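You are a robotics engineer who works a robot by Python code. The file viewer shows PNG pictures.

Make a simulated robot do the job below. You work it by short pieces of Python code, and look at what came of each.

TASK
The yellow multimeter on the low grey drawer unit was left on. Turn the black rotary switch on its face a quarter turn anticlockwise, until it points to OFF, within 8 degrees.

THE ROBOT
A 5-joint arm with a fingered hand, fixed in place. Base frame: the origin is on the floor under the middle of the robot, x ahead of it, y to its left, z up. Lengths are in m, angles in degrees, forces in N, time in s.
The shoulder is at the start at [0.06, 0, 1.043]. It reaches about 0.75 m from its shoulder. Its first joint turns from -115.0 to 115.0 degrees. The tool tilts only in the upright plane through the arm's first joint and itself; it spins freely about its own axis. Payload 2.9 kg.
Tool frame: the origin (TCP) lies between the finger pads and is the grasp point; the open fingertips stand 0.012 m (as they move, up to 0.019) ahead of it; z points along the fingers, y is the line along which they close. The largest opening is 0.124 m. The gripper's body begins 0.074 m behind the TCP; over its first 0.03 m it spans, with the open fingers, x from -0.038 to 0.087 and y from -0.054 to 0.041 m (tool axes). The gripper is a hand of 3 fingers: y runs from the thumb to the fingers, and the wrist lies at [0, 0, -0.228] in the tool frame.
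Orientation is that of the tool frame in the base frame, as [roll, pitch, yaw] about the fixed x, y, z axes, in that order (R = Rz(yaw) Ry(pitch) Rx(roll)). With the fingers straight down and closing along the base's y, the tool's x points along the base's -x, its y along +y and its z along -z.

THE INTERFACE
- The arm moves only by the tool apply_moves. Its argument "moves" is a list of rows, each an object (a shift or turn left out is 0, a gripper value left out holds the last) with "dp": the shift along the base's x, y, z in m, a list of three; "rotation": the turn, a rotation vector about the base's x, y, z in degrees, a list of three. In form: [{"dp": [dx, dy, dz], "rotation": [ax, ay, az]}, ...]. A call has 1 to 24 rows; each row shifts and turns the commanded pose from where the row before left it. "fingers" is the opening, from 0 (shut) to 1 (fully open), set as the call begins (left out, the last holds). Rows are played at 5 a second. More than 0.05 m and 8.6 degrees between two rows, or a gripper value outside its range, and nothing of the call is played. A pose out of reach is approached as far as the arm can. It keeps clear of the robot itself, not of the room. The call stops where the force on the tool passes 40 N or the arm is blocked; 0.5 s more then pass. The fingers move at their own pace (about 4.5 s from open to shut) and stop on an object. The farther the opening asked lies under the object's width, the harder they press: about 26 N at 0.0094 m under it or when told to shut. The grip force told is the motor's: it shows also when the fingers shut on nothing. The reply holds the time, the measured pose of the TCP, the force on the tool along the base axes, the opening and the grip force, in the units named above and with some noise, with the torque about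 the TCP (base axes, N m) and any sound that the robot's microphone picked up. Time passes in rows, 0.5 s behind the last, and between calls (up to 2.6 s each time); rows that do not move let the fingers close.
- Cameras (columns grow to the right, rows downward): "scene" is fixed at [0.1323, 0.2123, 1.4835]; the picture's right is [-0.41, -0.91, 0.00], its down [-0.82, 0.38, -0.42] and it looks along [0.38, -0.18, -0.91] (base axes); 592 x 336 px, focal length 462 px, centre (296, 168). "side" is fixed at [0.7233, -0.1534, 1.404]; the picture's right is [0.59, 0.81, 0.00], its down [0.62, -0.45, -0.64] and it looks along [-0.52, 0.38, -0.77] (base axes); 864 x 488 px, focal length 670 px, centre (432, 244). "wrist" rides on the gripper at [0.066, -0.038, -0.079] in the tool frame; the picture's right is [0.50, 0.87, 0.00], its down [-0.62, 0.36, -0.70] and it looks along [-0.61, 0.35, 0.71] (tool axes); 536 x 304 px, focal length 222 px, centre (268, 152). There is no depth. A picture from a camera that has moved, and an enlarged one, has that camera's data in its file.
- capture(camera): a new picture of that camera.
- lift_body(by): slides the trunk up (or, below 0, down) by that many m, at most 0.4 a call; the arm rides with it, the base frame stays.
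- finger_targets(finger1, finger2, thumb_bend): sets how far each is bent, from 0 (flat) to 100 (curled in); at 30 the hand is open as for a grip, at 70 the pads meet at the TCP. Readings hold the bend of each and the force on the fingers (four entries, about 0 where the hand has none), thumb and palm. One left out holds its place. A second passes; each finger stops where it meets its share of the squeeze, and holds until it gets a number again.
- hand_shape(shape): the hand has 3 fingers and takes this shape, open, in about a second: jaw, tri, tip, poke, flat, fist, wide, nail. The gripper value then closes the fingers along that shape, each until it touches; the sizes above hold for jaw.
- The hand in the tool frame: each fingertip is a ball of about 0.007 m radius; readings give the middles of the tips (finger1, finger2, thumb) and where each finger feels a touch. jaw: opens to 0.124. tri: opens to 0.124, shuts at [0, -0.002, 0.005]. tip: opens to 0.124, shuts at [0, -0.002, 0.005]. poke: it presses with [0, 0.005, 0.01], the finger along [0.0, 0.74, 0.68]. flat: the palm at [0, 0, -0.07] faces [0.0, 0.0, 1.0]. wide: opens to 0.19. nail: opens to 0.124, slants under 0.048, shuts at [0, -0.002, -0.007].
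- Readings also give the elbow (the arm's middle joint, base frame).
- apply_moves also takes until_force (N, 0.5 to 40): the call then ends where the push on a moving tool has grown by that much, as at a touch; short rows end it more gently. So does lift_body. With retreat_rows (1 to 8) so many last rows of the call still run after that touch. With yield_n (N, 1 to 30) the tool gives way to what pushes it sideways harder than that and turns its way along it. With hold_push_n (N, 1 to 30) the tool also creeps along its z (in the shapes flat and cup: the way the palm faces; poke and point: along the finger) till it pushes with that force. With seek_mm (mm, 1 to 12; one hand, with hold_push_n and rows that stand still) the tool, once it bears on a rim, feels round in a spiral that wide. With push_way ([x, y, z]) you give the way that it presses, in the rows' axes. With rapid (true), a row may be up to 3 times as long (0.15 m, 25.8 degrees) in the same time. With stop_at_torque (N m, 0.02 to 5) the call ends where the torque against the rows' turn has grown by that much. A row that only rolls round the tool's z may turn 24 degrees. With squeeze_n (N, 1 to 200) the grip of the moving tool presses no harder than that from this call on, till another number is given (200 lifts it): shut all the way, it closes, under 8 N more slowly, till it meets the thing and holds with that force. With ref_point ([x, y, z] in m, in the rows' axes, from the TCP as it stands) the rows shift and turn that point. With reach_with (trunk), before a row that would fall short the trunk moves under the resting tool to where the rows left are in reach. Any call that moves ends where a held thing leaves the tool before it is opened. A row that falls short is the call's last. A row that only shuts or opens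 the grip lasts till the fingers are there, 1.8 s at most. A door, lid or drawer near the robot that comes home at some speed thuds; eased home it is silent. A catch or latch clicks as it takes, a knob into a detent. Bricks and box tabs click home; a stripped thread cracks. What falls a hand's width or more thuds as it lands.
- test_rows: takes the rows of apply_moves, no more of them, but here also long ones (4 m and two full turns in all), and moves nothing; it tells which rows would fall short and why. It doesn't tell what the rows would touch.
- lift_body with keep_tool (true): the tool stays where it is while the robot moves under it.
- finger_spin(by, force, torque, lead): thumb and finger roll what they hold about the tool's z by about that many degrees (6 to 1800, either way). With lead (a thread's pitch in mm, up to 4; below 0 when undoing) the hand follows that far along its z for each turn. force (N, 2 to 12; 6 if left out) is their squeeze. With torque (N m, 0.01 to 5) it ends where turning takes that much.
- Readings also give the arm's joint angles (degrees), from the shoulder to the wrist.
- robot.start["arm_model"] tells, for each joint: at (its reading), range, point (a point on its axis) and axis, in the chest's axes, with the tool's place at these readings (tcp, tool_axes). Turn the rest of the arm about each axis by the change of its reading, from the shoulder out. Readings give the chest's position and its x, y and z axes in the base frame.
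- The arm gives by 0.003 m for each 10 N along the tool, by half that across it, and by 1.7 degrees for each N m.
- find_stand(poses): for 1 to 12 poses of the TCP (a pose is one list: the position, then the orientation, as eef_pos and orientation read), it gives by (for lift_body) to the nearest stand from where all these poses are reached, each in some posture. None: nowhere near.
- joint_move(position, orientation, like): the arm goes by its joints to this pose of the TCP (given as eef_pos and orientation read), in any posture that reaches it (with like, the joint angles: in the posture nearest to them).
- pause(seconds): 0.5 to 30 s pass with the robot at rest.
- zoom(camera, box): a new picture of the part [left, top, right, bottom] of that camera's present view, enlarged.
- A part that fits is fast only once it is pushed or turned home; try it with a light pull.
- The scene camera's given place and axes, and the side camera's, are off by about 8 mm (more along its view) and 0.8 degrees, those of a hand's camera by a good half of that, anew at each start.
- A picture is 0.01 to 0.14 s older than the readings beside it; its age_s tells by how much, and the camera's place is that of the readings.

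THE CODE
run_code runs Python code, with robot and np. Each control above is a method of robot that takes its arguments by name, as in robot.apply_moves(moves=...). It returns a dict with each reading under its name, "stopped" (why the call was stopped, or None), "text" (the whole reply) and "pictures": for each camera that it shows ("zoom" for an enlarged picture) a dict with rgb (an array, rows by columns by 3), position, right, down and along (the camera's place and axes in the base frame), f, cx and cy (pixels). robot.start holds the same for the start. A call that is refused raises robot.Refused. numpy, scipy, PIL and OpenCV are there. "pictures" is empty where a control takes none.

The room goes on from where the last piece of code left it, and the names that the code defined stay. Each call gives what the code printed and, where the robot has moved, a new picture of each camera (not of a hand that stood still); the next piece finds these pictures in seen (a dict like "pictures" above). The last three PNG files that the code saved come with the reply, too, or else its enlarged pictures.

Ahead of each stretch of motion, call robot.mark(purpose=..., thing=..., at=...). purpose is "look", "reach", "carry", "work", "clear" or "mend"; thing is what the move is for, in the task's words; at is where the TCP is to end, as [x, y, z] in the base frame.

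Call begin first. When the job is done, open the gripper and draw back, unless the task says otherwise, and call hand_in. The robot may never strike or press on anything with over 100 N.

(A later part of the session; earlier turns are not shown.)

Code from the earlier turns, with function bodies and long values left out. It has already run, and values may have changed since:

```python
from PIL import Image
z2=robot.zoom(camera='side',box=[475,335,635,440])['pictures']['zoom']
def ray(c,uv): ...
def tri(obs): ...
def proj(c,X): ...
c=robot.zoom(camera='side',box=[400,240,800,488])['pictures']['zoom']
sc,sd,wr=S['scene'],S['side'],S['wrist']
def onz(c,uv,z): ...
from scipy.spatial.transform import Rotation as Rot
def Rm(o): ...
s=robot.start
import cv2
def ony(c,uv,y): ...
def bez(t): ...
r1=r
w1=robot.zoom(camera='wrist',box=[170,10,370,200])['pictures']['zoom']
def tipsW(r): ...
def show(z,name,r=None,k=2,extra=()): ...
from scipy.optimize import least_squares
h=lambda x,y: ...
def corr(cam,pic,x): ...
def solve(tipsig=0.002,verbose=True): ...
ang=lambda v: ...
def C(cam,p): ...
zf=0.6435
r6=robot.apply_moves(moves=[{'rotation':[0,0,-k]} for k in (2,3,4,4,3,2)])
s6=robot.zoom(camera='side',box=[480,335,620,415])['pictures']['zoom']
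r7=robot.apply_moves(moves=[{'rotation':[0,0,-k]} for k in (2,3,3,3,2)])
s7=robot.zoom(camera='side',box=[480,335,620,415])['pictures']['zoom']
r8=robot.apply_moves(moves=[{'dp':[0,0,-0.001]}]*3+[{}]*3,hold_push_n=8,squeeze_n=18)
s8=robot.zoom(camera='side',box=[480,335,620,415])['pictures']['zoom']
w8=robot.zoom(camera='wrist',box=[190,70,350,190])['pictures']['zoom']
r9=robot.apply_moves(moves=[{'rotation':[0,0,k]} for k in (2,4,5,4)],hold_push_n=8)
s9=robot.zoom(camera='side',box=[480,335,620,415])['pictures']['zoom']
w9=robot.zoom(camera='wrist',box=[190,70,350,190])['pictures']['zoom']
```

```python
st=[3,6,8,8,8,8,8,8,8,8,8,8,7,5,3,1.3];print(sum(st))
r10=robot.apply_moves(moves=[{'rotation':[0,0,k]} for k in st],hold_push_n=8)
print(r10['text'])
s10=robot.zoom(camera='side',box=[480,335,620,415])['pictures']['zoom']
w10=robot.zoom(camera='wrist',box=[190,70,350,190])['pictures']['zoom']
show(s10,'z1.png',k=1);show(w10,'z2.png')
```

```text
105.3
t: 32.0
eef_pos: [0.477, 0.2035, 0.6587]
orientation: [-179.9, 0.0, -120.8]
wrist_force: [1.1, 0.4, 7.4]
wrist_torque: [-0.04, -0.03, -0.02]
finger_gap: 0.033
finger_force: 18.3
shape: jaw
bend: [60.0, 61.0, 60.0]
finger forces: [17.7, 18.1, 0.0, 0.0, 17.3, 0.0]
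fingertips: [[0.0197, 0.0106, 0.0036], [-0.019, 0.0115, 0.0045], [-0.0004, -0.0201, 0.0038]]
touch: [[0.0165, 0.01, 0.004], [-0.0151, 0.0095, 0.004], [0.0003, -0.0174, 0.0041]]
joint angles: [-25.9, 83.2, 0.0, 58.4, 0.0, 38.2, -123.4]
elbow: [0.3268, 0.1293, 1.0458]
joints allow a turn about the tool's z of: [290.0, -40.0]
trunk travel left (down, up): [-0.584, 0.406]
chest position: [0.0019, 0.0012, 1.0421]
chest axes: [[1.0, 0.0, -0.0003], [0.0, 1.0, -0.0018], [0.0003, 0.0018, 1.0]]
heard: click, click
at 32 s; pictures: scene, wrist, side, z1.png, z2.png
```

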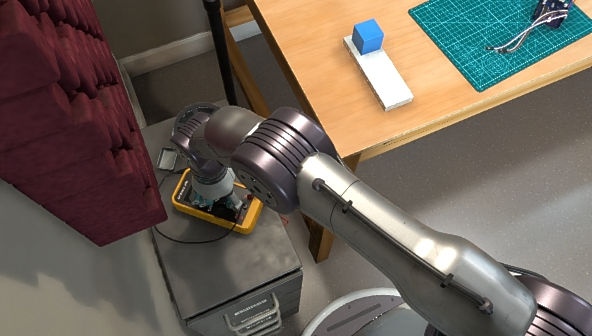

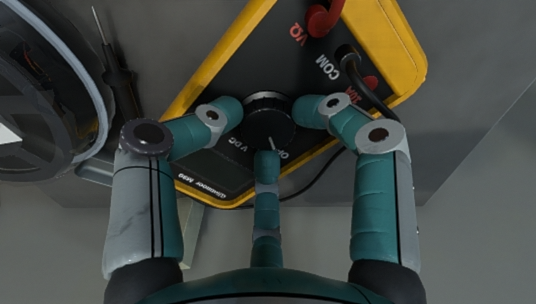

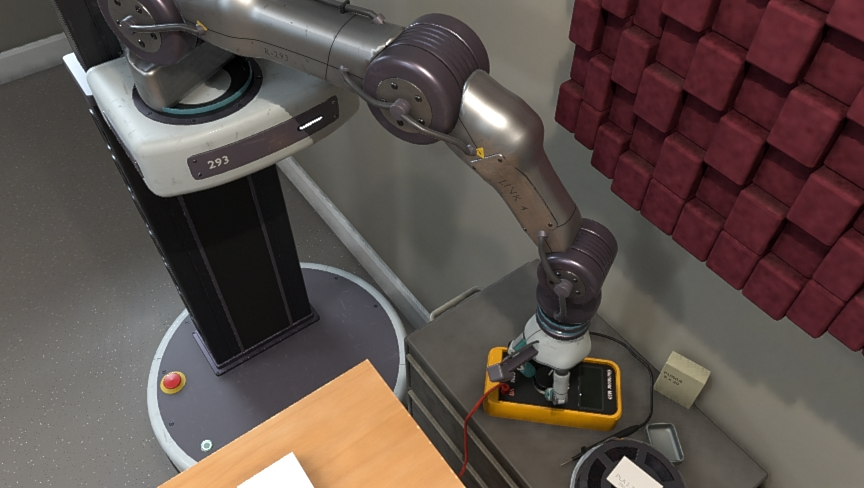

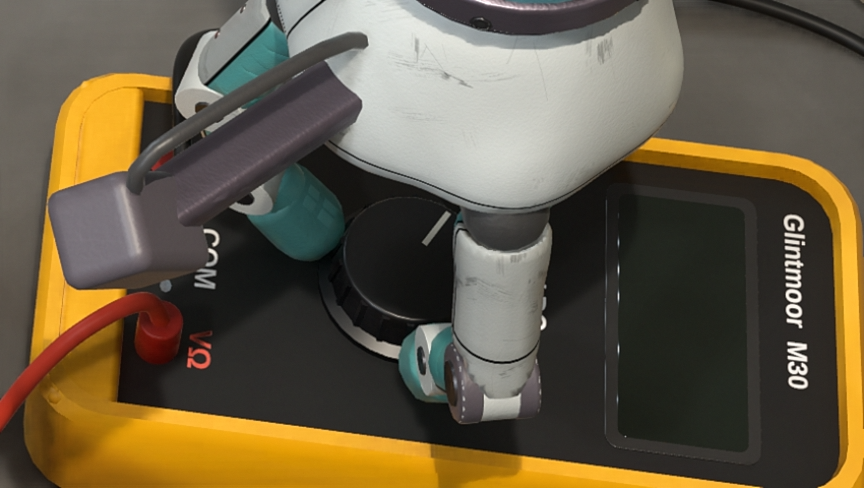

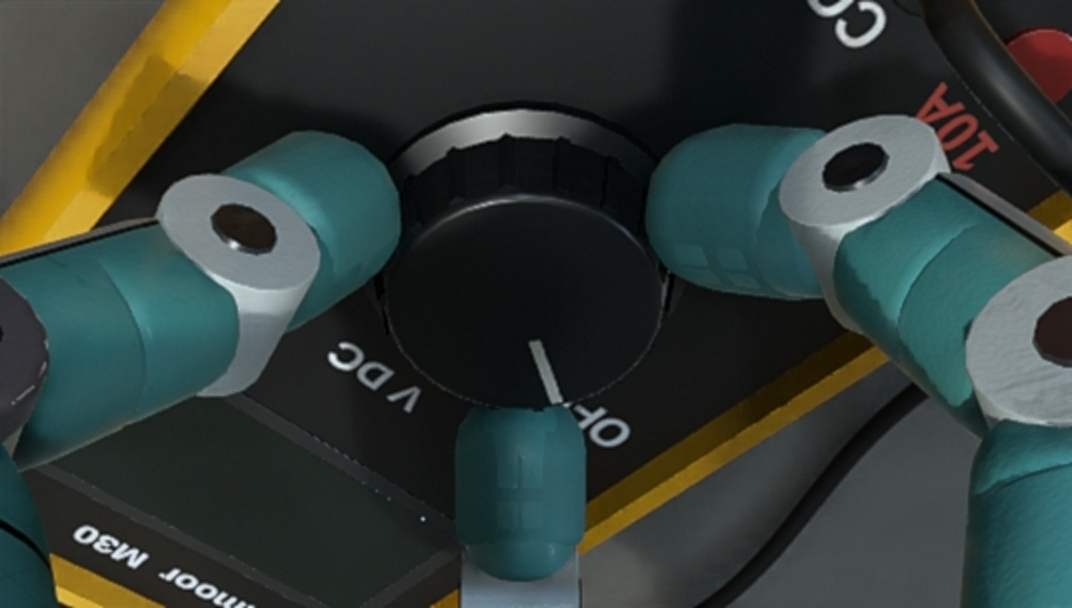

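```python
print('ptr',ang(onz(C('sd',s10),(448,213),0.654)-onz(C('sd',s10),(425,243),0.654)),'edge',ang(onz(C('sd',s10),(145,102),zf)-onz(C('sd',s10),(118,402),zf)))
A1=robot.zoom(camera='scene',box=[235,170,335,260])['pictures']['zoom']
A2=robot.zoom(camera='side',box=[400,360,560,488])['pictures']['zoom']
A3=robot.zoom(camera='side',box=[540,320,760,488])['pictures']['zoom']
show(A1,'z0.png');show(A2,'z1.png',k=1);show(A3,'z2.png',k=1)
```

```text
ptr 105.53877330047104 edge 135.75680037670824
at 35 s; pictures: z0.png, z1.png, z2.png
```

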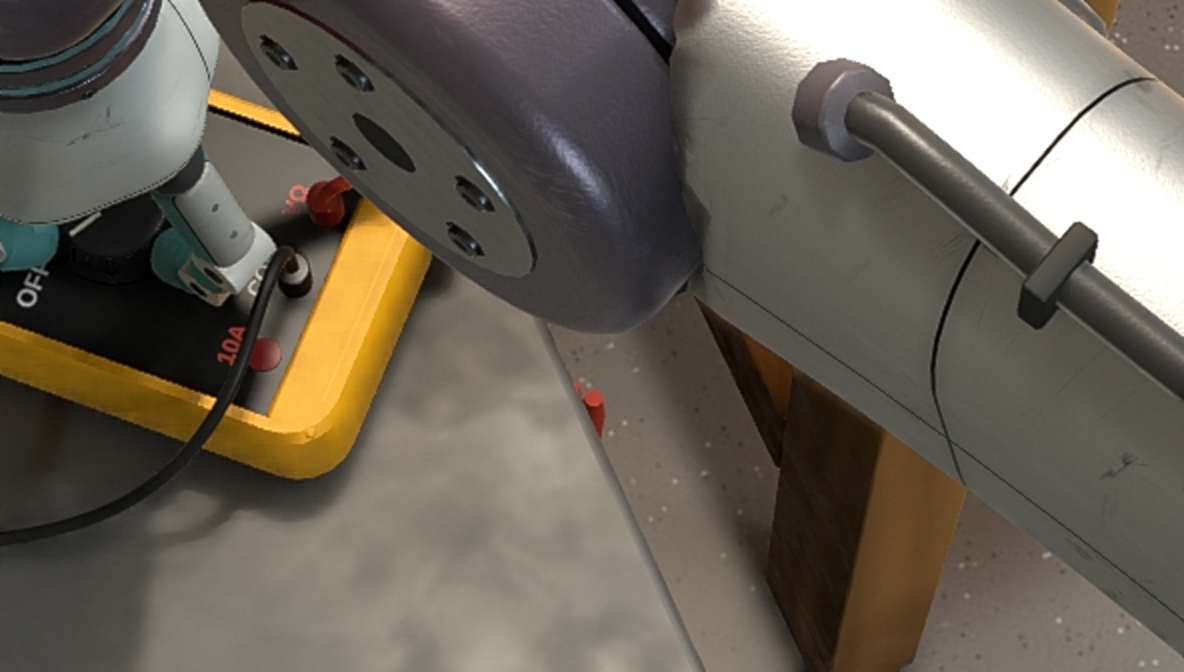

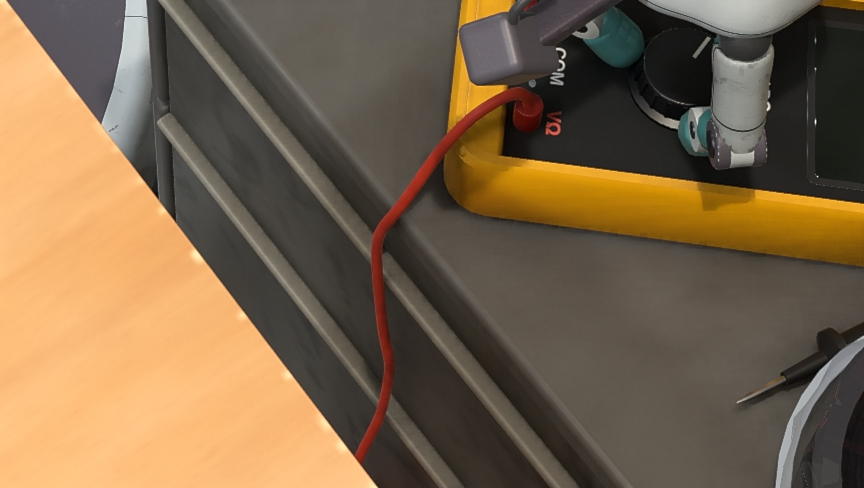

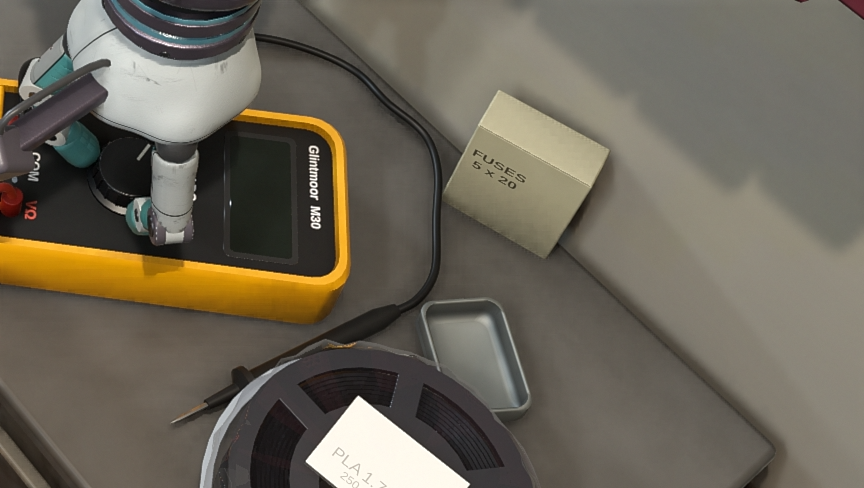

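```python
ztop=0.611
def seg(pic,u1,u2,z,cam='sd'):
    p=onz(C(cam,pic),u1,z);q=onz(C(cam,pic),u2,z);return p,q,(p+q)/2,round(ang(q-p),1),round(np.linalg.norm(q-p),4)
print('fuse old',seg(c,(516,263),(574,319),ztop));print('fuse new',seg(A3,(444,197),(546,258),ztop))
print('tin old',seg(c,(575,352),(581,412),0.62));print('tin new',seg(A3,(499,308),(531,395),0.62))
print('blk old',seg(c,(206,365),(391,393),0.617));print('blk new',seg(A3,(171,423),(397,311),0.617))
print('red old',seg(c,(203,121),(75,205),0.617))
for uv in ((520,95),(460,125),(420,180),(378,240),(388,360),(360,458)):
    print(uv,[ony(C('sd',A2),uv,y) for y in (0.15,0.13,0.11,0.10,0.09,0.08)])
for uv in ((594,398),(600,432),(578,386)):
    print(uv,[ony(C('sc',A1),(uv[0]/2,uv[1]/2),y) for y in (0.10,0.09,0.08,0.07,0.06,0.05)])
# old red lead
L=[((421,150),(198,240)),]
print(tri([(C('sc',sc),(303,254)),(C('sd',c),(75,205))]))
```

```text
fuse old (array([0.5331, 0.3286, 0.611 ]), array([0.5835, 0.3285, 0.611 ]), array([0.5583, 0.3285, 0.611 ]), np.float64(-0.1), np.float64(0.0504))
fuse new (array([0.5561, 0.3251, 0.611 ]), array([0.6025, 0.3388, 0.611 ]), array([0.5793, 0.332 , 0.611 ]), np.float64(16.5), np.float64(0.0484))
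tin old (array([0.6008, 0.306 , 0.62  ]), array([0.6295, 0.2786, 0.62  ]), array([0.6152, 0.2923, 0.62  ]), np.float64(-43.7), np.float64(0.0397))
tin new (array([0.6075, 0.299 , 0.62  ]), array([0.6409, 0.2803, 0.62  ]), array([0.6242, 0.2896, 0.62  ]), np.float64(-29.3), np.float64(0.0384))
blk old (array([0.4697, 0.1127, 0.617 ]), array([0.5516, 0.1942, 0.617 ]), array([0.5106, 0.1534, 0.617 ]), np.float64(44.8), np.float64(0.1155))
blk new (array([0.5618, 0.1531, 0.617 ]), array([0.5824, 0.2645, 0.617 ]), array([0.5721, 0.2088, 0.617 ]), np.float64(79.5), np.float64(0.1133))
red old (array([0.3226, 0.2284, 0.617 ]), array([0.3257, 0.1132, 0.617 ]), array([0.3241, 0.1708, 0.617 ]), np.float64(-88.4), np.float64(0.1152))
(520, 95) [array([0.4545, 0.15  , 0.6577]), array([0.4723, 0.13  , 0.707 ]), array([0.4902, 0.11  , 0.7563]), array([0.4991, 0.1   , 0.7809]), array([0.508 , 0.09  , 0.8055]), array([0.5169, 0.08  , 0.8302])]
(460, 125) [array([0.4297, 0.15  , 0.5983]), array([0.4492, 0.13  , 0.6516]), array([0.4687, 0.11  , 0.7048]), array([0.4784, 0.1   , 0.7314]), array([0.4881, 0.09  , 0.758 ]), array([0.4979, 0.08  , 0.7846])]
(420, 180) [array([0.4132, 0.15  , 0.5292]), array([0.4337, 0.13  , 0.5871]), array([0.4543, 0.11  , 0.6449]), array([0.4646, 0.1   , 0.6738]), array([0.4749, 0.09  , 0.7027]), array([0.4851, 0.08  , 0.7316])]
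(378, 240) [array([0.3932, 0.15  , 0.4436]), array([0.4151, 0.13  , 0.5071]), array([0.437 , 0.11  , 0.5706]), array([0.4479, 0.1   , 0.6023]), array([0.4588, 0.09  , 0.6341]), array([0.4698, 0.08  , 0.6658])]
(388, 360) [array([0.4059, 0.15  , 0.3489]), array([0.427 , 0.13  , 0.4187]), array([0.448 , 0.11  , 0.4885]), array([0.4585, 0.1   , 0.5234]), array([0.4691, 0.09  , 0.5583]), array([0.4796, 0.08  , 0.5932])]
(360, 458) [array([0.3938, 0.15  , 0.2102]), array([0.4156, 0.13  , 0.2892]), array([0.4375, 0.11  , 0.3682]), array([0.4484, 0.1   , 0.4077]), array([0.4593, 0.09  , 0.4472]), array([0.4703, 0.08  , 0.4867])]
(594, 398) [array([0.4049, 0.1   , 0.5647]), array([0.4293, 0.09  , 0.4828]), array([0.4537, 0.08  , 0.401 ]), array([0.478 , 0.07  , 0.3191]), array([0.5024, 0.06  , 0.2372]), array([0.5268, 0.05  , 0.1554])]
(600, 432) [array([0.4012, 0.1   , 0.544 ]), array([0.4252, 0.09  , 0.4603]), array([0.4493, 0.08  , 0.3766]), array([0.4733, 0.07  , 0.2929]), array([0.4974, 0.06  , 0.2092]), array([0.5214, 0.05  , 0.1255])]
(578, 386) [array([0.4166, 0.1   , 0.5425]), array([0.4421, 0.09  , 0.4586]), array([0.4675, 0.08  , 0.3748]), array([0.4929, 0.07  , 0.291 ]), array([0.5184, 0.06  , 0.2071]), array([0.5438, 0.05  , 0.1233])]
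(array([0.323 , 0.1065, 0.6192]), [0.007, 0.007])
at 35 s; pictures: none, as the robot has not moved
```

```python
im=cv2.resize(sc['rgb'][90:290,140:320],None,fx=5,fy=5,interpolation=cv2.INTER_CUBIC);Image.fromarray(im).save('z0.png')
B=robot.zoom(camera='wrist',box=[0,0,200,200])['pictures']['zoom'];show(B,'z1.png')
show(r1['pictures']['wrist'] if r1['pictures'] else w1,'z2.png')
print(tri([(C('sc',sc),(187,124)),(C('sd',c),(473,424))]),tri([(C('sc',sc),(197,142)),(C('sd',c),(473,424))]),tri([(C('sc',sc),(213,133)),(C('sd',c),(445,465))]))
```

```text
(array([0.6162, 0.1962, 0.7012]), [0.016, 0.016]) (array([0.6036, 0.2024, 0.6604]), [0.0023, 0.0023]) (array([0.6103, 0.1683, 0.663 ]), [0.0005, 0.0005])
at 38 s; pictures: z0.png, z1.png, z2.png
```

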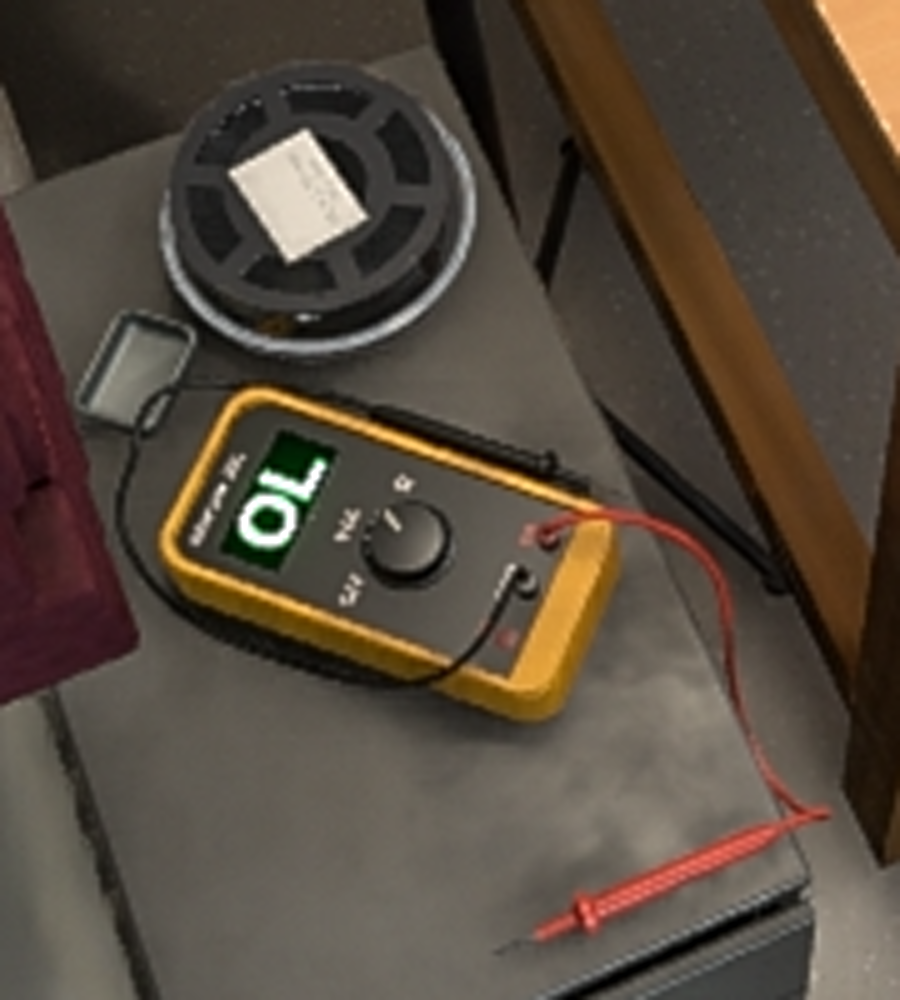

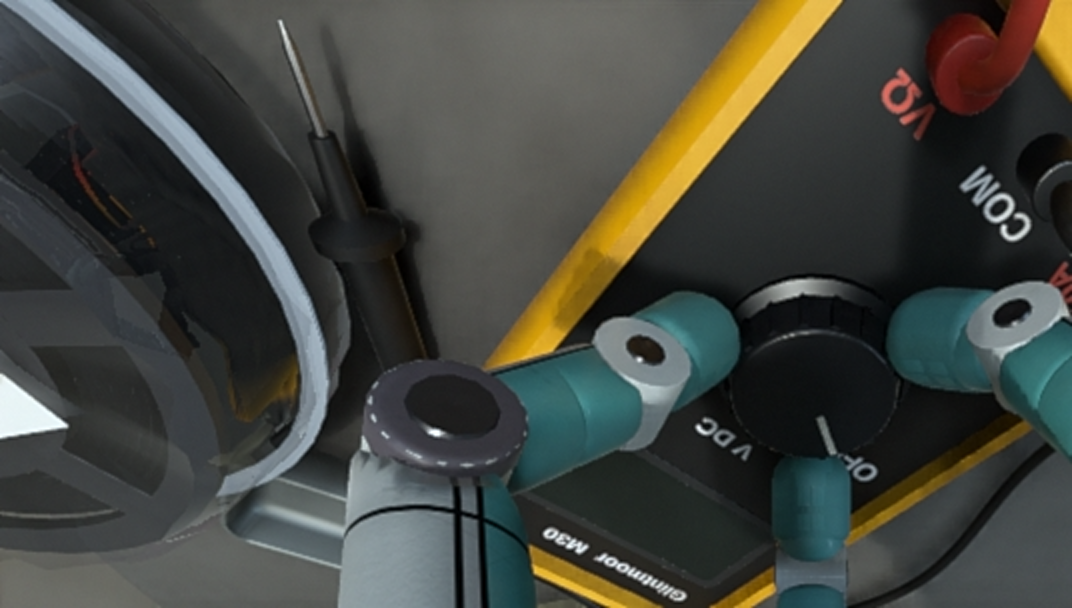

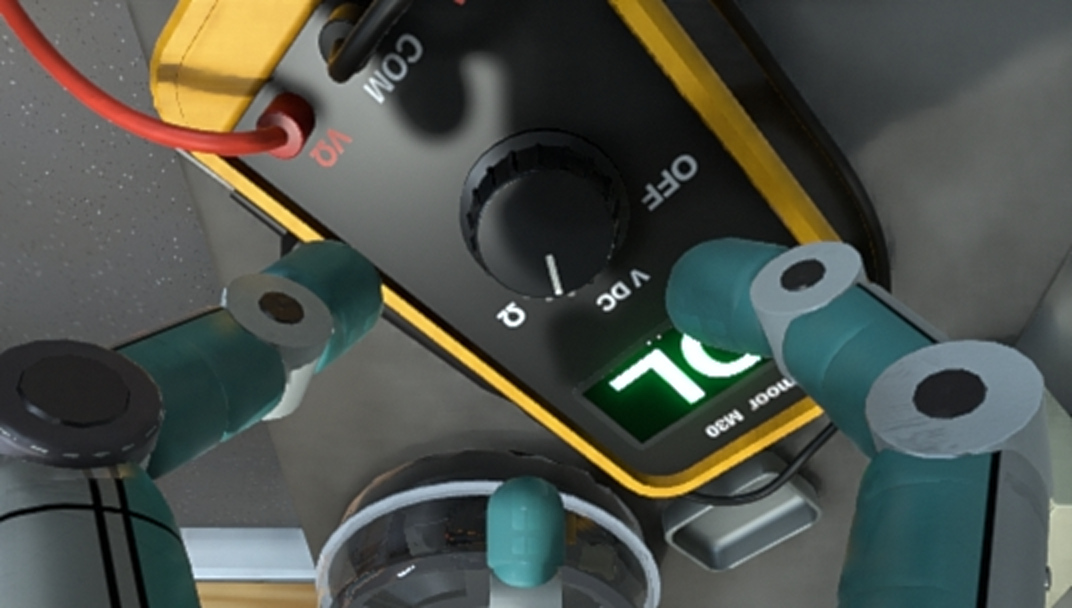

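```python
cB=C('wr',B);cA3=C('sd',A3);csc=C('sc',sc)
print('tip',tri([(cB,h(281,21)),(cA3,(171,423))]))
print('neck0',tri([(cB,h(322,136)),(cA3,(207,403))]))
print('collar',tri([(cB,h(358,234)),(cA3,(243,383))]))
up=lambda u,v:(140+(u+.5)/5-.5,90+(v+.5)/5-.5)
def circ(obs,z0):
    def f(q): return [np.linalg.norm(onz(cc,uv,q[2])[:2]-q[:2])-q[3] for cc,uv in obs]
    o=least_squares(f,[0.63,0.19,z0,0.06]);return o.x,np.abs(o.fun).max()
cw1=C('wr',w1)
print('rim',circ([(cB,h(*u)) for u in ((50,0),(170,118),(270,232),(328,370),(300,462))]+[(cA3,u) for u in ((200,487),(212,432),(245,385),(285,355))]+[(csc,up(*u)) for u in ((160,235),(200,322),(300,357),(410,318),(476,200))],0.635))
print('top',circ([(csc,up(*u)) for u in ((169,190),(215,92),(320,63),(420,110),(450,200),(400,280),(300,311),(205,272))]+[(cA3,u) for u in ((222,470),(250,400),(350,350),(450,385),(515,470))],0.66))
for u in ((160,0),(240,90),(310,190),(350,300)): 
    p=onz(cB,h(*u),0.612);print('base',p)
for u in ((735,352),(700,445)): print('meter corner',onz(C('sd',z2),u,0.646),onz(C('sd',z2),u,0.612))
# finger joints in tool frame (thumb at r3: wrist sees one side disc)
def totool(rd,X): return Rm(rd['orientation']).T@(X-np.array(rd['eef_pos']))
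def onplane_tool(cc,uv,rd,xoff):
    p,d=ray(cc,uv);p=totool(rd,p);d=Rm(rd['orientation']).T@d;return p+d*(xoff-p[0])/d[0]
print('thumb distal/mid gap .052',onplane_tool(cw1,h(281,307),r1,0.008),onplane_tool(cw1,h(73,390),r1,0.009))
cw=C('wr',wr);print('open',onplane_tool(cw,(116,75),s,0.008),onplane_tool(cw,(108,133),s,0.009))
print('gap .033',onplane_tool(cB,h(645,349),r10,0.008),onplane_tool(cB,h(452,405),r10,0.009))
```

```text
tip (array([0.5615, 0.1536, 0.6154]), [0.0001, 0.0001])
neck0 (array([0.564 , 0.1714, 0.6156]), [0.0002, 0.0002])
collar (array([0.5666, 0.1897, 0.6156]), [0.0001, 0.0001])
rim (array([0.6364, 0.1855, 0.6321, 0.0659]), np.float64(0.0028172812941998082))
top (array([0.638 , 0.1825, 0.6559, 0.0581]), np.float64(0.004315035160043147))
base [0.582 0.151 0.612]
base [0.5771 0.1645 0.612 ]
base [0.5742 0.1824 0.612 ]
base [0.5785 0.2069 0.612 ]
meter corner [0.5604 0.2474 0.646 ] [0.5531 0.2654 0.612 ]
meter corner [0.5732 0.2214 0.646 ] [0.5664 0.2382 0.612 ]
thumb distal/mid gap .052 [ 0.008  -0.0393 -0.0106] [ 0.009  -0.0521 -0.0353]
open [ 0.008  -0.0643 -0.0117] [ 0.009  -0.0546 -0.0382]
gap .033 [ 0.008  -0.0289 -0.0087] [ 0.009  -0.0455 -0.0317]
at 38 s; pictures: none, as the robot has not moved
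```

```python
robot.mark(purpose='clear',thing='black rotary switch of the multimeter',at=[0.476,0.203,0.70])
r11=robot.apply_moves(moves=[{'dp':[0,0,0.001]},{'dp':[0,0,0.001]},{},{},{},{'dp':[0,0,0.002]}],fingers=0.335)
print(r11['text'])
s11=robot.zoom(camera='side',box=[480,335,620,415])['pictures']['zoom'];show(s11,'z0.png',k=1)
def path(P,rot=(0,0,0),n=12,ease=0.7,rw=None):
    # Bezier through control points P (first = where the tool is); rot = total rotation vector
    from math import comb
    P=np.array(P,float);m=len(P)-1;u=np.linspace(0,1,n+1);t=u*u*(3-2*u)*ease+(1-ease)*u
    W=np.array([sum(comb(m,i)*(1-q)**(m-i)*q**i*P[i] for i in range(m+1)) for q in t])
    w=t if rw is None else rw(t)
    return [{'dp':list(map(float,W[i+1]-W[i])),'rotation':list(map(float,np.array(rot)*(w[i+1]-w[i])))} for i in range(n)]
if r11['finger_gap']>0.038 and max(r11['finger forces'])<1.5:
    robot.mark(purpose='mend',thing='red test probe hanging over the edge',at=[0.41,0.085,0.70])
    p=np.array(r11['eef_pos'])
    rows=[{'dp':[0,0,0.005]},{'dp':[0,0,0.01]},{'dp':[0,0,0.013]}]+path([p+[0,0,0.028],p+[0,0,0.06],[0.44,0.13,0.715],[0.41,0.085,0.70]],rot=(0,0,-59),n=12,ease=0.4,rw=lambda t:np.clip((t-0.08)/0.85,0,1))
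    r12=robot.apply_moves(moves=rows);print(r12['text'])
```

```text
t: 39.3
eef_pos: [0.4747, 0.2028, 0.6594]
orientation: [-180.0, -0.1, -120.7]
wrist_force: [-0.3, -0.8, 0.8]
wrist_torque: [-0.03, -0.01, 0.0]
finger_gap: 0.0424
finger_force: 0.1
shape: jaw
bend: [57.0, 58.0, 56.0]
finger forces: [0.0, 0.1, 0.1, 0.0, 0.0, 0.0]
fingertips: [[0.0238, 0.0129, 0.0048], [-0.0219, 0.0133, 0.0042], [0.0, -0.0259, 0.0037]]
joint angles: [-25.9, 82.8, 0.0, 59.2, 0.0, 38.0, -123.4]
elbow: [0.3271, 0.1299, 1.0456]
joints allow a turn about the tool's z of: [290.0, -40.0]
trunk travel left (down, up): [-0.584, 0.406]
chest position: [-0.0003, 0.0025, 1.0429]
chest axes: [[1.0, 0.0, -0.0011], [0.0, 1.0, -0.002], [0.0011, 0.002, 1.0]]
t: 43.5
eef_pos: [0.412, 0.0855, 0.6972]
orientation: [-179.8, -0.2, -179.7]
wrist_force: [-0.2, 0.0, -0.7]
wrist_torque: [-0.02, -0.03, 0.02]
finger_gap: 0.0416
finger_force: 0.0
shape: jaw
bend: [57.0, 57.0, 56.0]
finger forces: [0.1, 0.0, 0.1, 0.1, 0.1, 0.0]
fingertips: [[0.0234, 0.0138, 0.004], [-0.0239, 0.014, 0.0047], [-0.0003, -0.0272, 0.005]]
joint angles: [-13.4, 64.3, 0.0, 103.1, 0.0, 12.6, -76.9]
elbow: [0.3335, 0.0654, 1.1403]
joints allow a turn about the tool's z of: [240.0, -90.0]
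trunk travel left (down, up): [-0.584, 0.406]
chest position: [-0.0004, 0.002, 1.043]
chest axes: [[1.0, 0.0, -0.001], [0.0, 1.0, -0.0015], [0.001, 0.0015, 1.0]]
at 44 s; pictures: scene, wrist, side, z0.png
```

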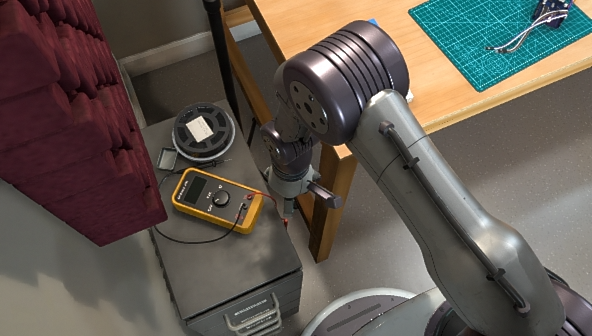

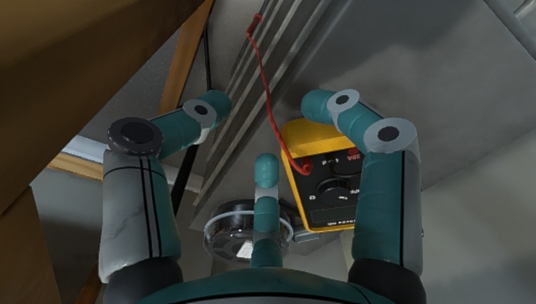

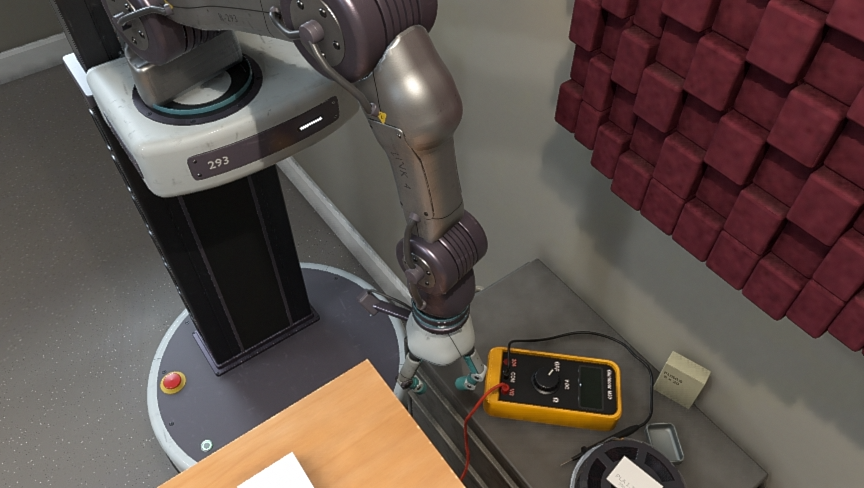

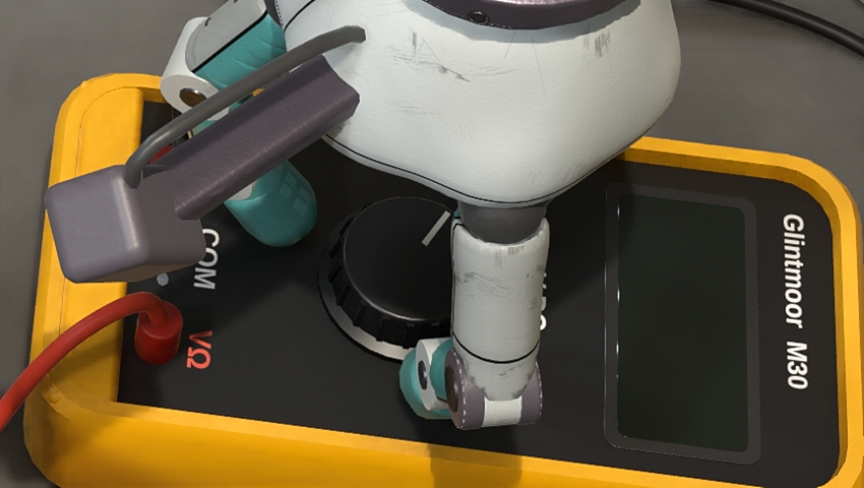

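```python
D1=robot.zoom(camera='wrist',box=[190,0,330,80])['pictures']['zoom']
D2=robot.zoom(camera='scene',box=[235,180,325,240])['pictures']['zoom']
D3=robot.zoom(camera='side',box=[400,360,560,488])['pictures']['zoom']
D4=robot.zoom(camera='wrist',box=[190,0,350,185])['pictures']['zoom']
show(D1,'z0.png');show(D2,'z1.png');show(D4,'z2.png')
def redmask(im):
    f=im.astype(int);return (f[...,0]>f[...,1]*2.0)&(f[...,0]>f[...,2]*2.0)&(f[...,0]>45)&(f[...,2]>f[...,1]*0.55)
def rowsline(p,v0,v1,step,u0=0,u1=10000):
    m=redmask(p['rgb']);out=[]
    for v in range(v0,v1,step):
        us=np.nonzero(m[v])[0];us=us[(us>=u0)&(us<=u1)]
        if len(us)>1: out.append((float(np.median(us)),v))
    return out
L3=rowsline(D3,112,456,16,340,500);L4=rowsline(D4,58,280,1,200,345)
c3=C('sd',D3);c4=C('wr',D4)
lead=[]
for u in L3:
    best=min((tri([(c3,u),(c4,w)]) for w in L4),key=lambda t:t[1][0]+(0 if 0.06<t[0][1]<0.16 else 1))
    lead.append(best[0]);print(u,best)
```

```text
(478.0, 112) (array([0.4513, 0.1353, 0.6578]), [0.0001, 0.0001])
(458.5, 128) (array([0.4501, 0.1285, 0.6525]), [0.0001, 0.0001])
(443.0, 144) (array([0.449 , 0.1235, 0.6452]), [0.0002, 0.0002])
(430.5, 160) (array([0.4483, 0.1195, 0.6379]), [0.0, 0.0])
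(419.5, 176) (array([0.4478, 0.1158, 0.63  ]), [0.0001, 0.0001])
(408.5, 192) (array([0.4472, 0.1122, 0.6218]), [0.0001, 0.0001])
(395.5, 208) (array([0.4459, 0.1084, 0.6127]), [0.0001, 0.0001])
(383.5, 224) (array([0.4438, 0.1056, 0.6005]), [0.0, 0.0])
(376.5, 240) (array([0.4423, 0.1044, 0.5871]), [0.0, 0.0])
(375.5, 256) (array([0.4431, 0.104 , 0.5765]), [0.0001, 0.0001])
(376.5, 272) (array([0.4447, 0.1035, 0.567 ]), [0.0, 0.0])
(378.0, 288) (array([0.4461, 0.1035, 0.5565]), [0.0001, 0.0001])
(379.5, 304) (array([0.448 , 0.1034, 0.5471]), [0.0002, 0.0002])
(380.5, 320) (array([0.4497, 0.1028, 0.5374]), [0.0, 0.0])
(381.5, 336) (array([0.4513, 0.1026, 0.5268]), [0.0, 0.0])
(384.0, 352) (array([0.4533, 0.1027, 0.5164]), [0.0, 0.0])
(386.5, 368) (array([0.4547, 0.1032, 0.5041]), [0.0, 0.0])
(385.5, 384) (array([0.4556, 0.1026, 0.492 ]), [0.0001, 0.0001])
(382.5, 400) (array([0.4559, 0.1015, 0.4789]), [0.0002, 0.0002])
(378.5, 416) (array([0.4563, 0.1002, 0.4666]), [0.0, 0.0])
(372.5, 432) (array([0.4564, 0.0976, 0.4548]), [0.0002, 0.0002])
(365.5, 448) (array([0.4562, 0.095 , 0.4423]), [0.0002, 0.0002])
at 46 s; pictures: z0.png, z1.png, z2.png
```

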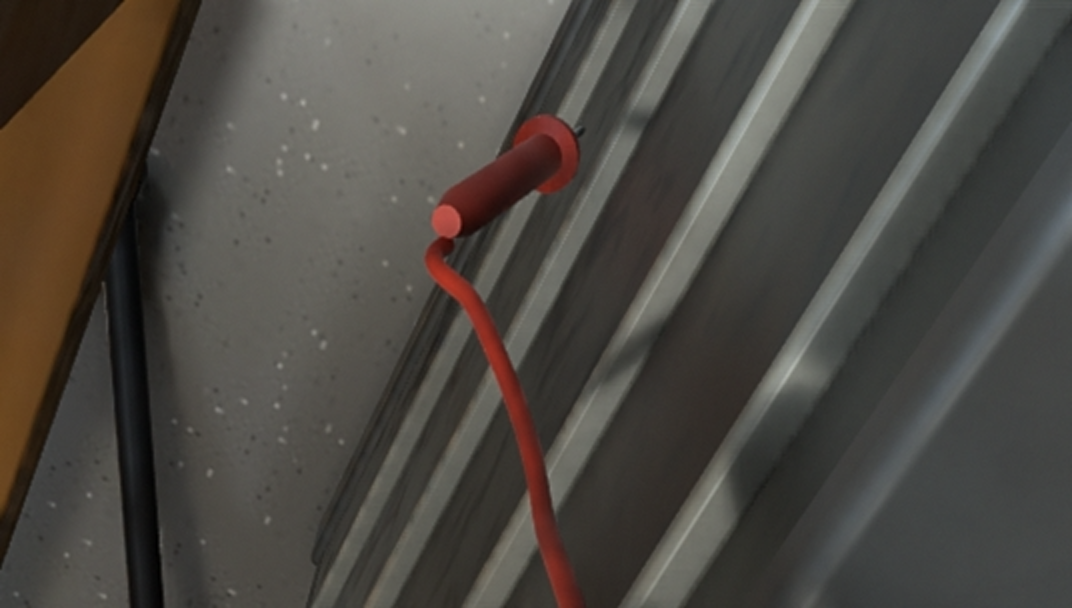

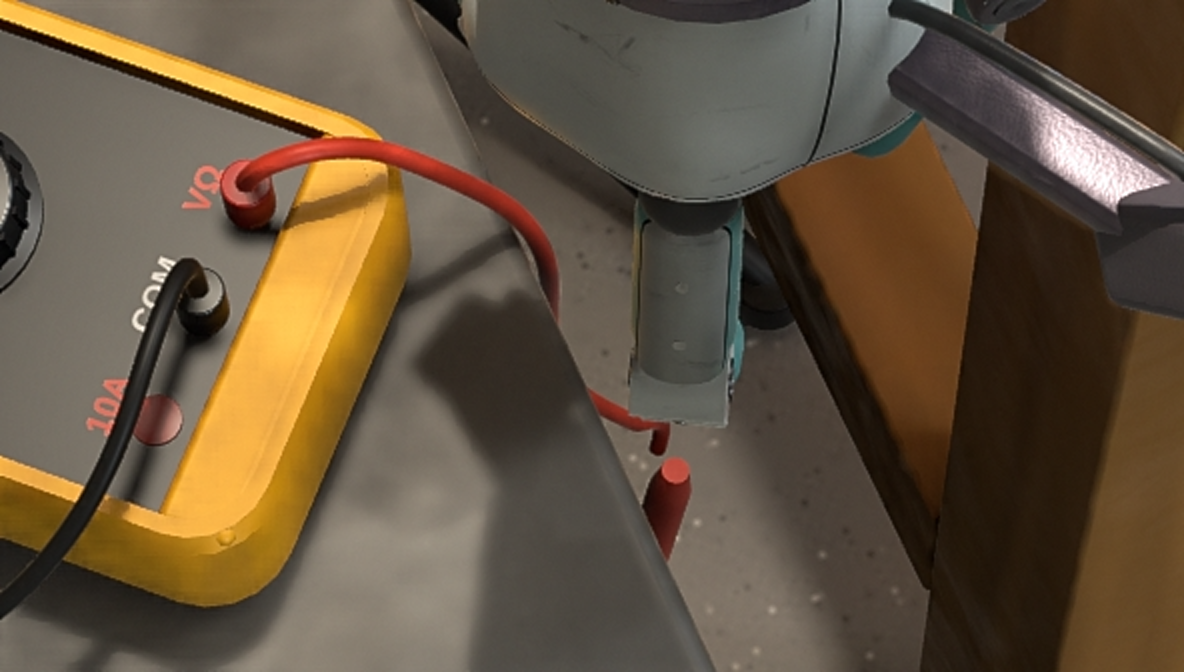

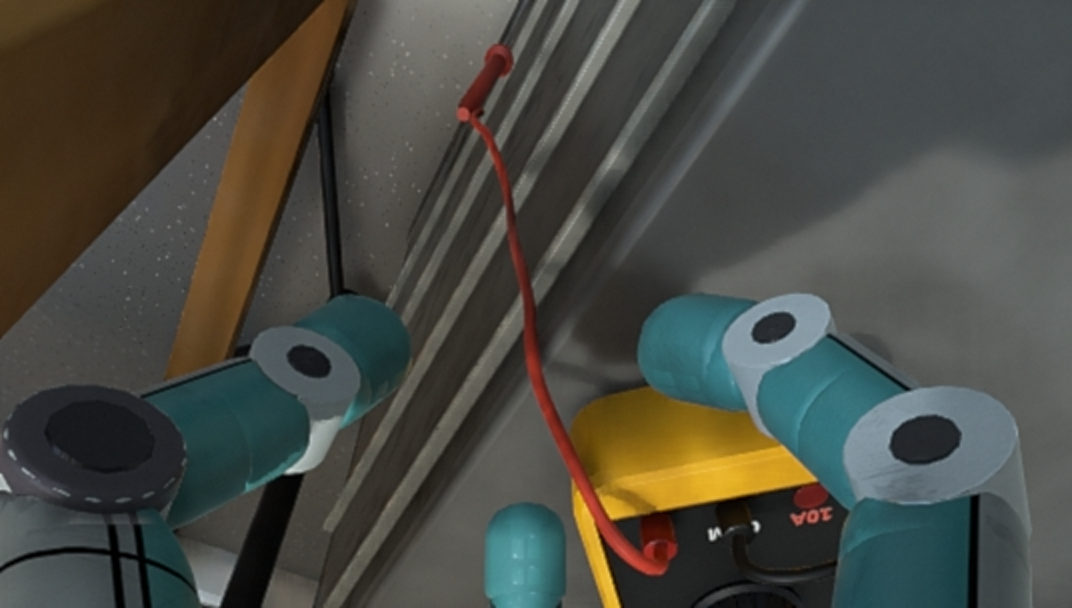

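```python
c1_=C('wr',D1);c2_=C('sc',D2)
print('rear',tri([(c1_,h(447,221)),(c2_,h(676,470))]))
print('lead end',tri([(c1_,h(448,243)),(c2_,h(658,450))]))
p,d=ray(c1_,h(547,153))
for z in (0.40,0.38,0.36,0.34,0.32,0.30): 
    X=onz(c1_,h(547,153),z);print(X,'collar width',66/2/c1_['f']*((X-c1_['position'])@c1_['along']))
ims=[]
for i in range(4):
    q=robot.zoom(camera='wrist',box=[225,0,295,60]);ims.append(q['pictures']['zoom']['rgb']);print(q.get('t'),q['text'][:60])
Image.fromarray(np.vstack([np.hstack(ims[:2]),np.hstack(ims[2:])])).save('z0.png')
# old lead length
oldS=[(243,285),(215,300),(170,315),(125,318),(85,305),(58,275),(50,235),(60,212),(75,205)]
oldC=[up(*u) for u in [(545,528),(570,520),(600,514),(640,520),(680,540),(710,570),(725,610),(730,660),(737,705),(755,755),(785,795),(810,812),(828,813),(800,818),(780,824)]]
oc=np.array(oldC);oc=np.concatenate([np.linspace(oc[i],oc[i+1],20) for i in range(len(oc)-1)])
Ls=[]
for u in oldS:
    best=min((tri([(C('sd',c),u),(csc,w)]) for w in oc),key=lambda t:t[1][0]+(0 if 0.55<t[0][2]<0.68 else 1));Ls.append(best[0]);print(best)
print(np.linalg.norm(np.diff(Ls,axis=0),axis=1).sum())
E=robot.zoom(camera='side',box=[380,230,600,420])['pictures']['zoom'];show(E,'z1.png',k=1.3)
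```

```text
rear (array([0.4526, 0.0741, 0.4049]), [0.0008, 0.0008])
lead end (array([0.4567, 0.0761, 0.4068]), [0.0019, 0.0019])
[0.4319 0.0861 0.4   ] collar width 0.013230099408562323
[0.4364 0.088  0.38  ] collar width 0.013921533347767669
[0.441 0.09  0.36 ] collar width 0.014612967286973009
[0.4455 0.0919 0.34  ] collar width 0.015304401226178353
[0.45   0.0939 0.32  ] collar width 0.015995835165383696
[0.4545 0.0958 0.3   ] collar width 0.01668726910458904
None 5.07 times; it has an f, cx and cy of its own
None 5.07 times; it has an f, cx and cy of its own
None 5.07 times; it has an f, cx and cy of its own
None 5.07 times; it has an f, cx and cy of its own
(array([0.4561, 0.1497, 0.6606]), [0.0001, 0.0001])
(array([0.453 , 0.13  , 0.6584]), [0.0001, 0.0001])
(array([0.4387, 0.1067, 0.6425]), [0.0001, 0.0001])
(array([0.401 , 0.1006, 0.5846]), [0.0, 0.0])
(array([0.3655, 0.0986, 0.5506]), [0.005, 0.005])
(array([0.3357, 0.0901, 0.5578]), [0.0, 0.0])
(array([0.3253, 0.0922, 0.5973]), [0.0002, 0.0002])
(array([0.3246, 0.1015, 0.6177]), [0.0001, 0.0001])
(array([0.3322, 0.1089, 0.6298]), [0.0, 0.0])
0.28148579311002975
at 50 s; pictures: z0.png, z1.png
```

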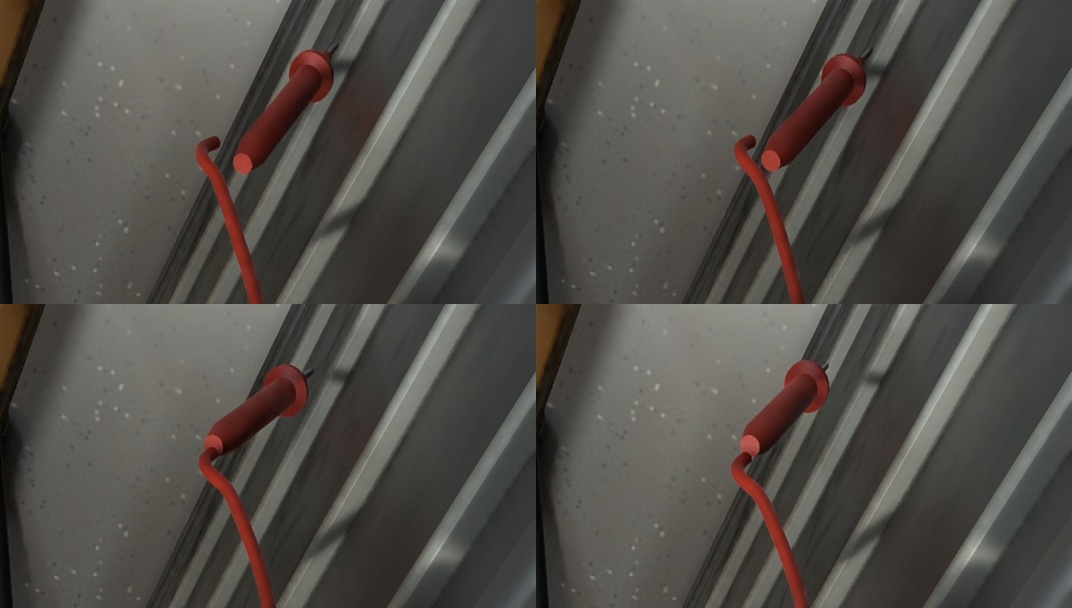

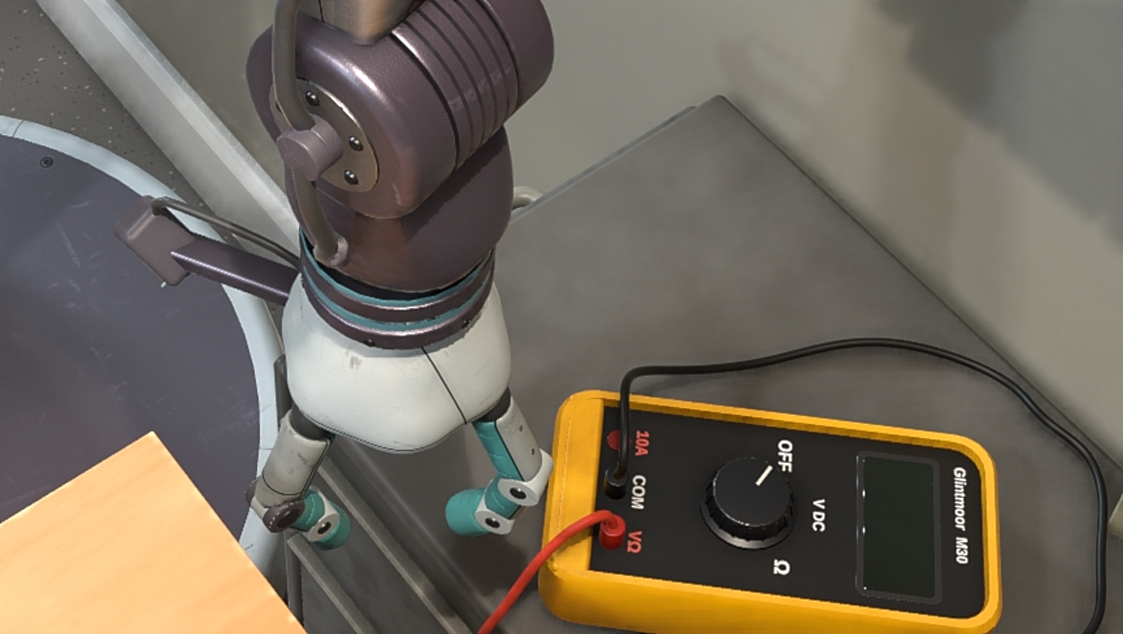

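```python
F1=robot.zoom(camera='scene',box=[270,130,430,336])['pictures']['zoom']
F2=robot.capture(camera='wrist')['pictures']['wrist']
show(F1,'z0.png');show(F2,'z1.png')
print('leg foot',[onz(csc,u,0) for u in ((309,250),(317,263),(328,258))])
csd=C('sd',sd)
for z in (0.15,0.2,0.25,0.3):
    print(z,'base',[onz(csc,u,z) for u in ((303,334),(345,293),(385,288))],[onz(csd,u,z) for u in ((147,390),(408,370),(300,262),(180,470))])
print('chest',[onz(csd,u,0.93) for u in ((357,65),(300,12),(150,172),(90,70))])
def pose(p,tilt,yaweq):
    az=np.arctan2(p[1],p[0]-0.06)
    R=Rot.from_rotvec(-np.radians(tilt)*np.array([-np.sin(az),np.cos(az),0]))*Rot.from_euler('xyz',[180,0,np.degrees(az)+yaweq],degrees=True)
    return np.array(p,float),R
def plist(P): return list(map(float,P[0]))+list(map(float,P[1].as_euler('xyz',degrees=True)))
for tilt in (50,60,70,80,88):
    try: print(tilt,robot.find_stand(poses=[plist(pose([0.41,0.03,0.385],tilt,120)),plist(pose([0.448,0.03,0.375],tilt,120)),plist(pose([0.448,0.052,0.375],tilt,120))])['text'])
    except robot.Refused as e: print(tilt,e)
```

```text
leg foot [array([ 0.4579, -0.0028,  0.    ]), array([ 0.4085, -0.0082,  0.    ]), array([ 0.4085, -0.0479,  0.    ])]
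0.15 base [array([0.2203, 0.1331, 0.15  ]), array([ 0.2706, -0.0214,  0.15  ]), array([ 0.236 , -0.1316,  0.15  ])] [array([-0.1499, -0.2439,  0.15  ]), array([0.127 , 0.2168, 0.15  ]), array([-0.2614,  0.1732,  0.15  ]), array([ 0.0489, -0.2544,  0.15  ])]
0.2 base [array([0.217 , 0.1361, 0.2   ]), array([ 0.2654, -0.0126,  0.2   ]), array([ 0.232 , -0.1187,  0.2   ])] [array([-0.115 , -0.2402,  0.2   ]), array([0.1509, 0.202 , 0.2   ]), array([-0.222 ,  0.1602,  0.2   ]), array([ 0.0759, -0.2503,  0.2   ])]
0.25 base [array([0.2136, 0.1391, 0.25  ]), array([ 0.2602, -0.0038,  0.25  ]), array([ 0.2281, -0.1058,  0.25  ])] [array([-0.0801, -0.2364,  0.25  ]), array([0.1747, 0.1873, 0.25  ]), array([-0.1827,  0.1473,  0.25  ]), array([ 0.1028, -0.2462,  0.25  ])]
0.3 base [array([0.2103, 0.142 , 0.3   ]), array([0.2549, 0.0049, 0.3   ]), array([ 0.2242, -0.093 ,  0.3   ])] [array([-0.0452, -0.2327,  0.3   ]), array([0.1986, 0.1726, 0.3   ]), array([-0.1433,  0.1343,  0.3   ]), array([ 0.1298, -0.242 ,  0.3   ])]
chest [array([0.1317, 0.1678, 0.93  ]), array([-0.0085,  0.1689,  0.93  ]), array([ 0.1628, -0.0953,  0.93  ]), array([-0.0431, -0.0893,  0.93  ])]
50 by: -0.2
60 by: -0.2
70 by: -0.2
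80 by: None
88 by: None
at 53 s; pictures: scene, wrist, side, z0.png, z1.png
```

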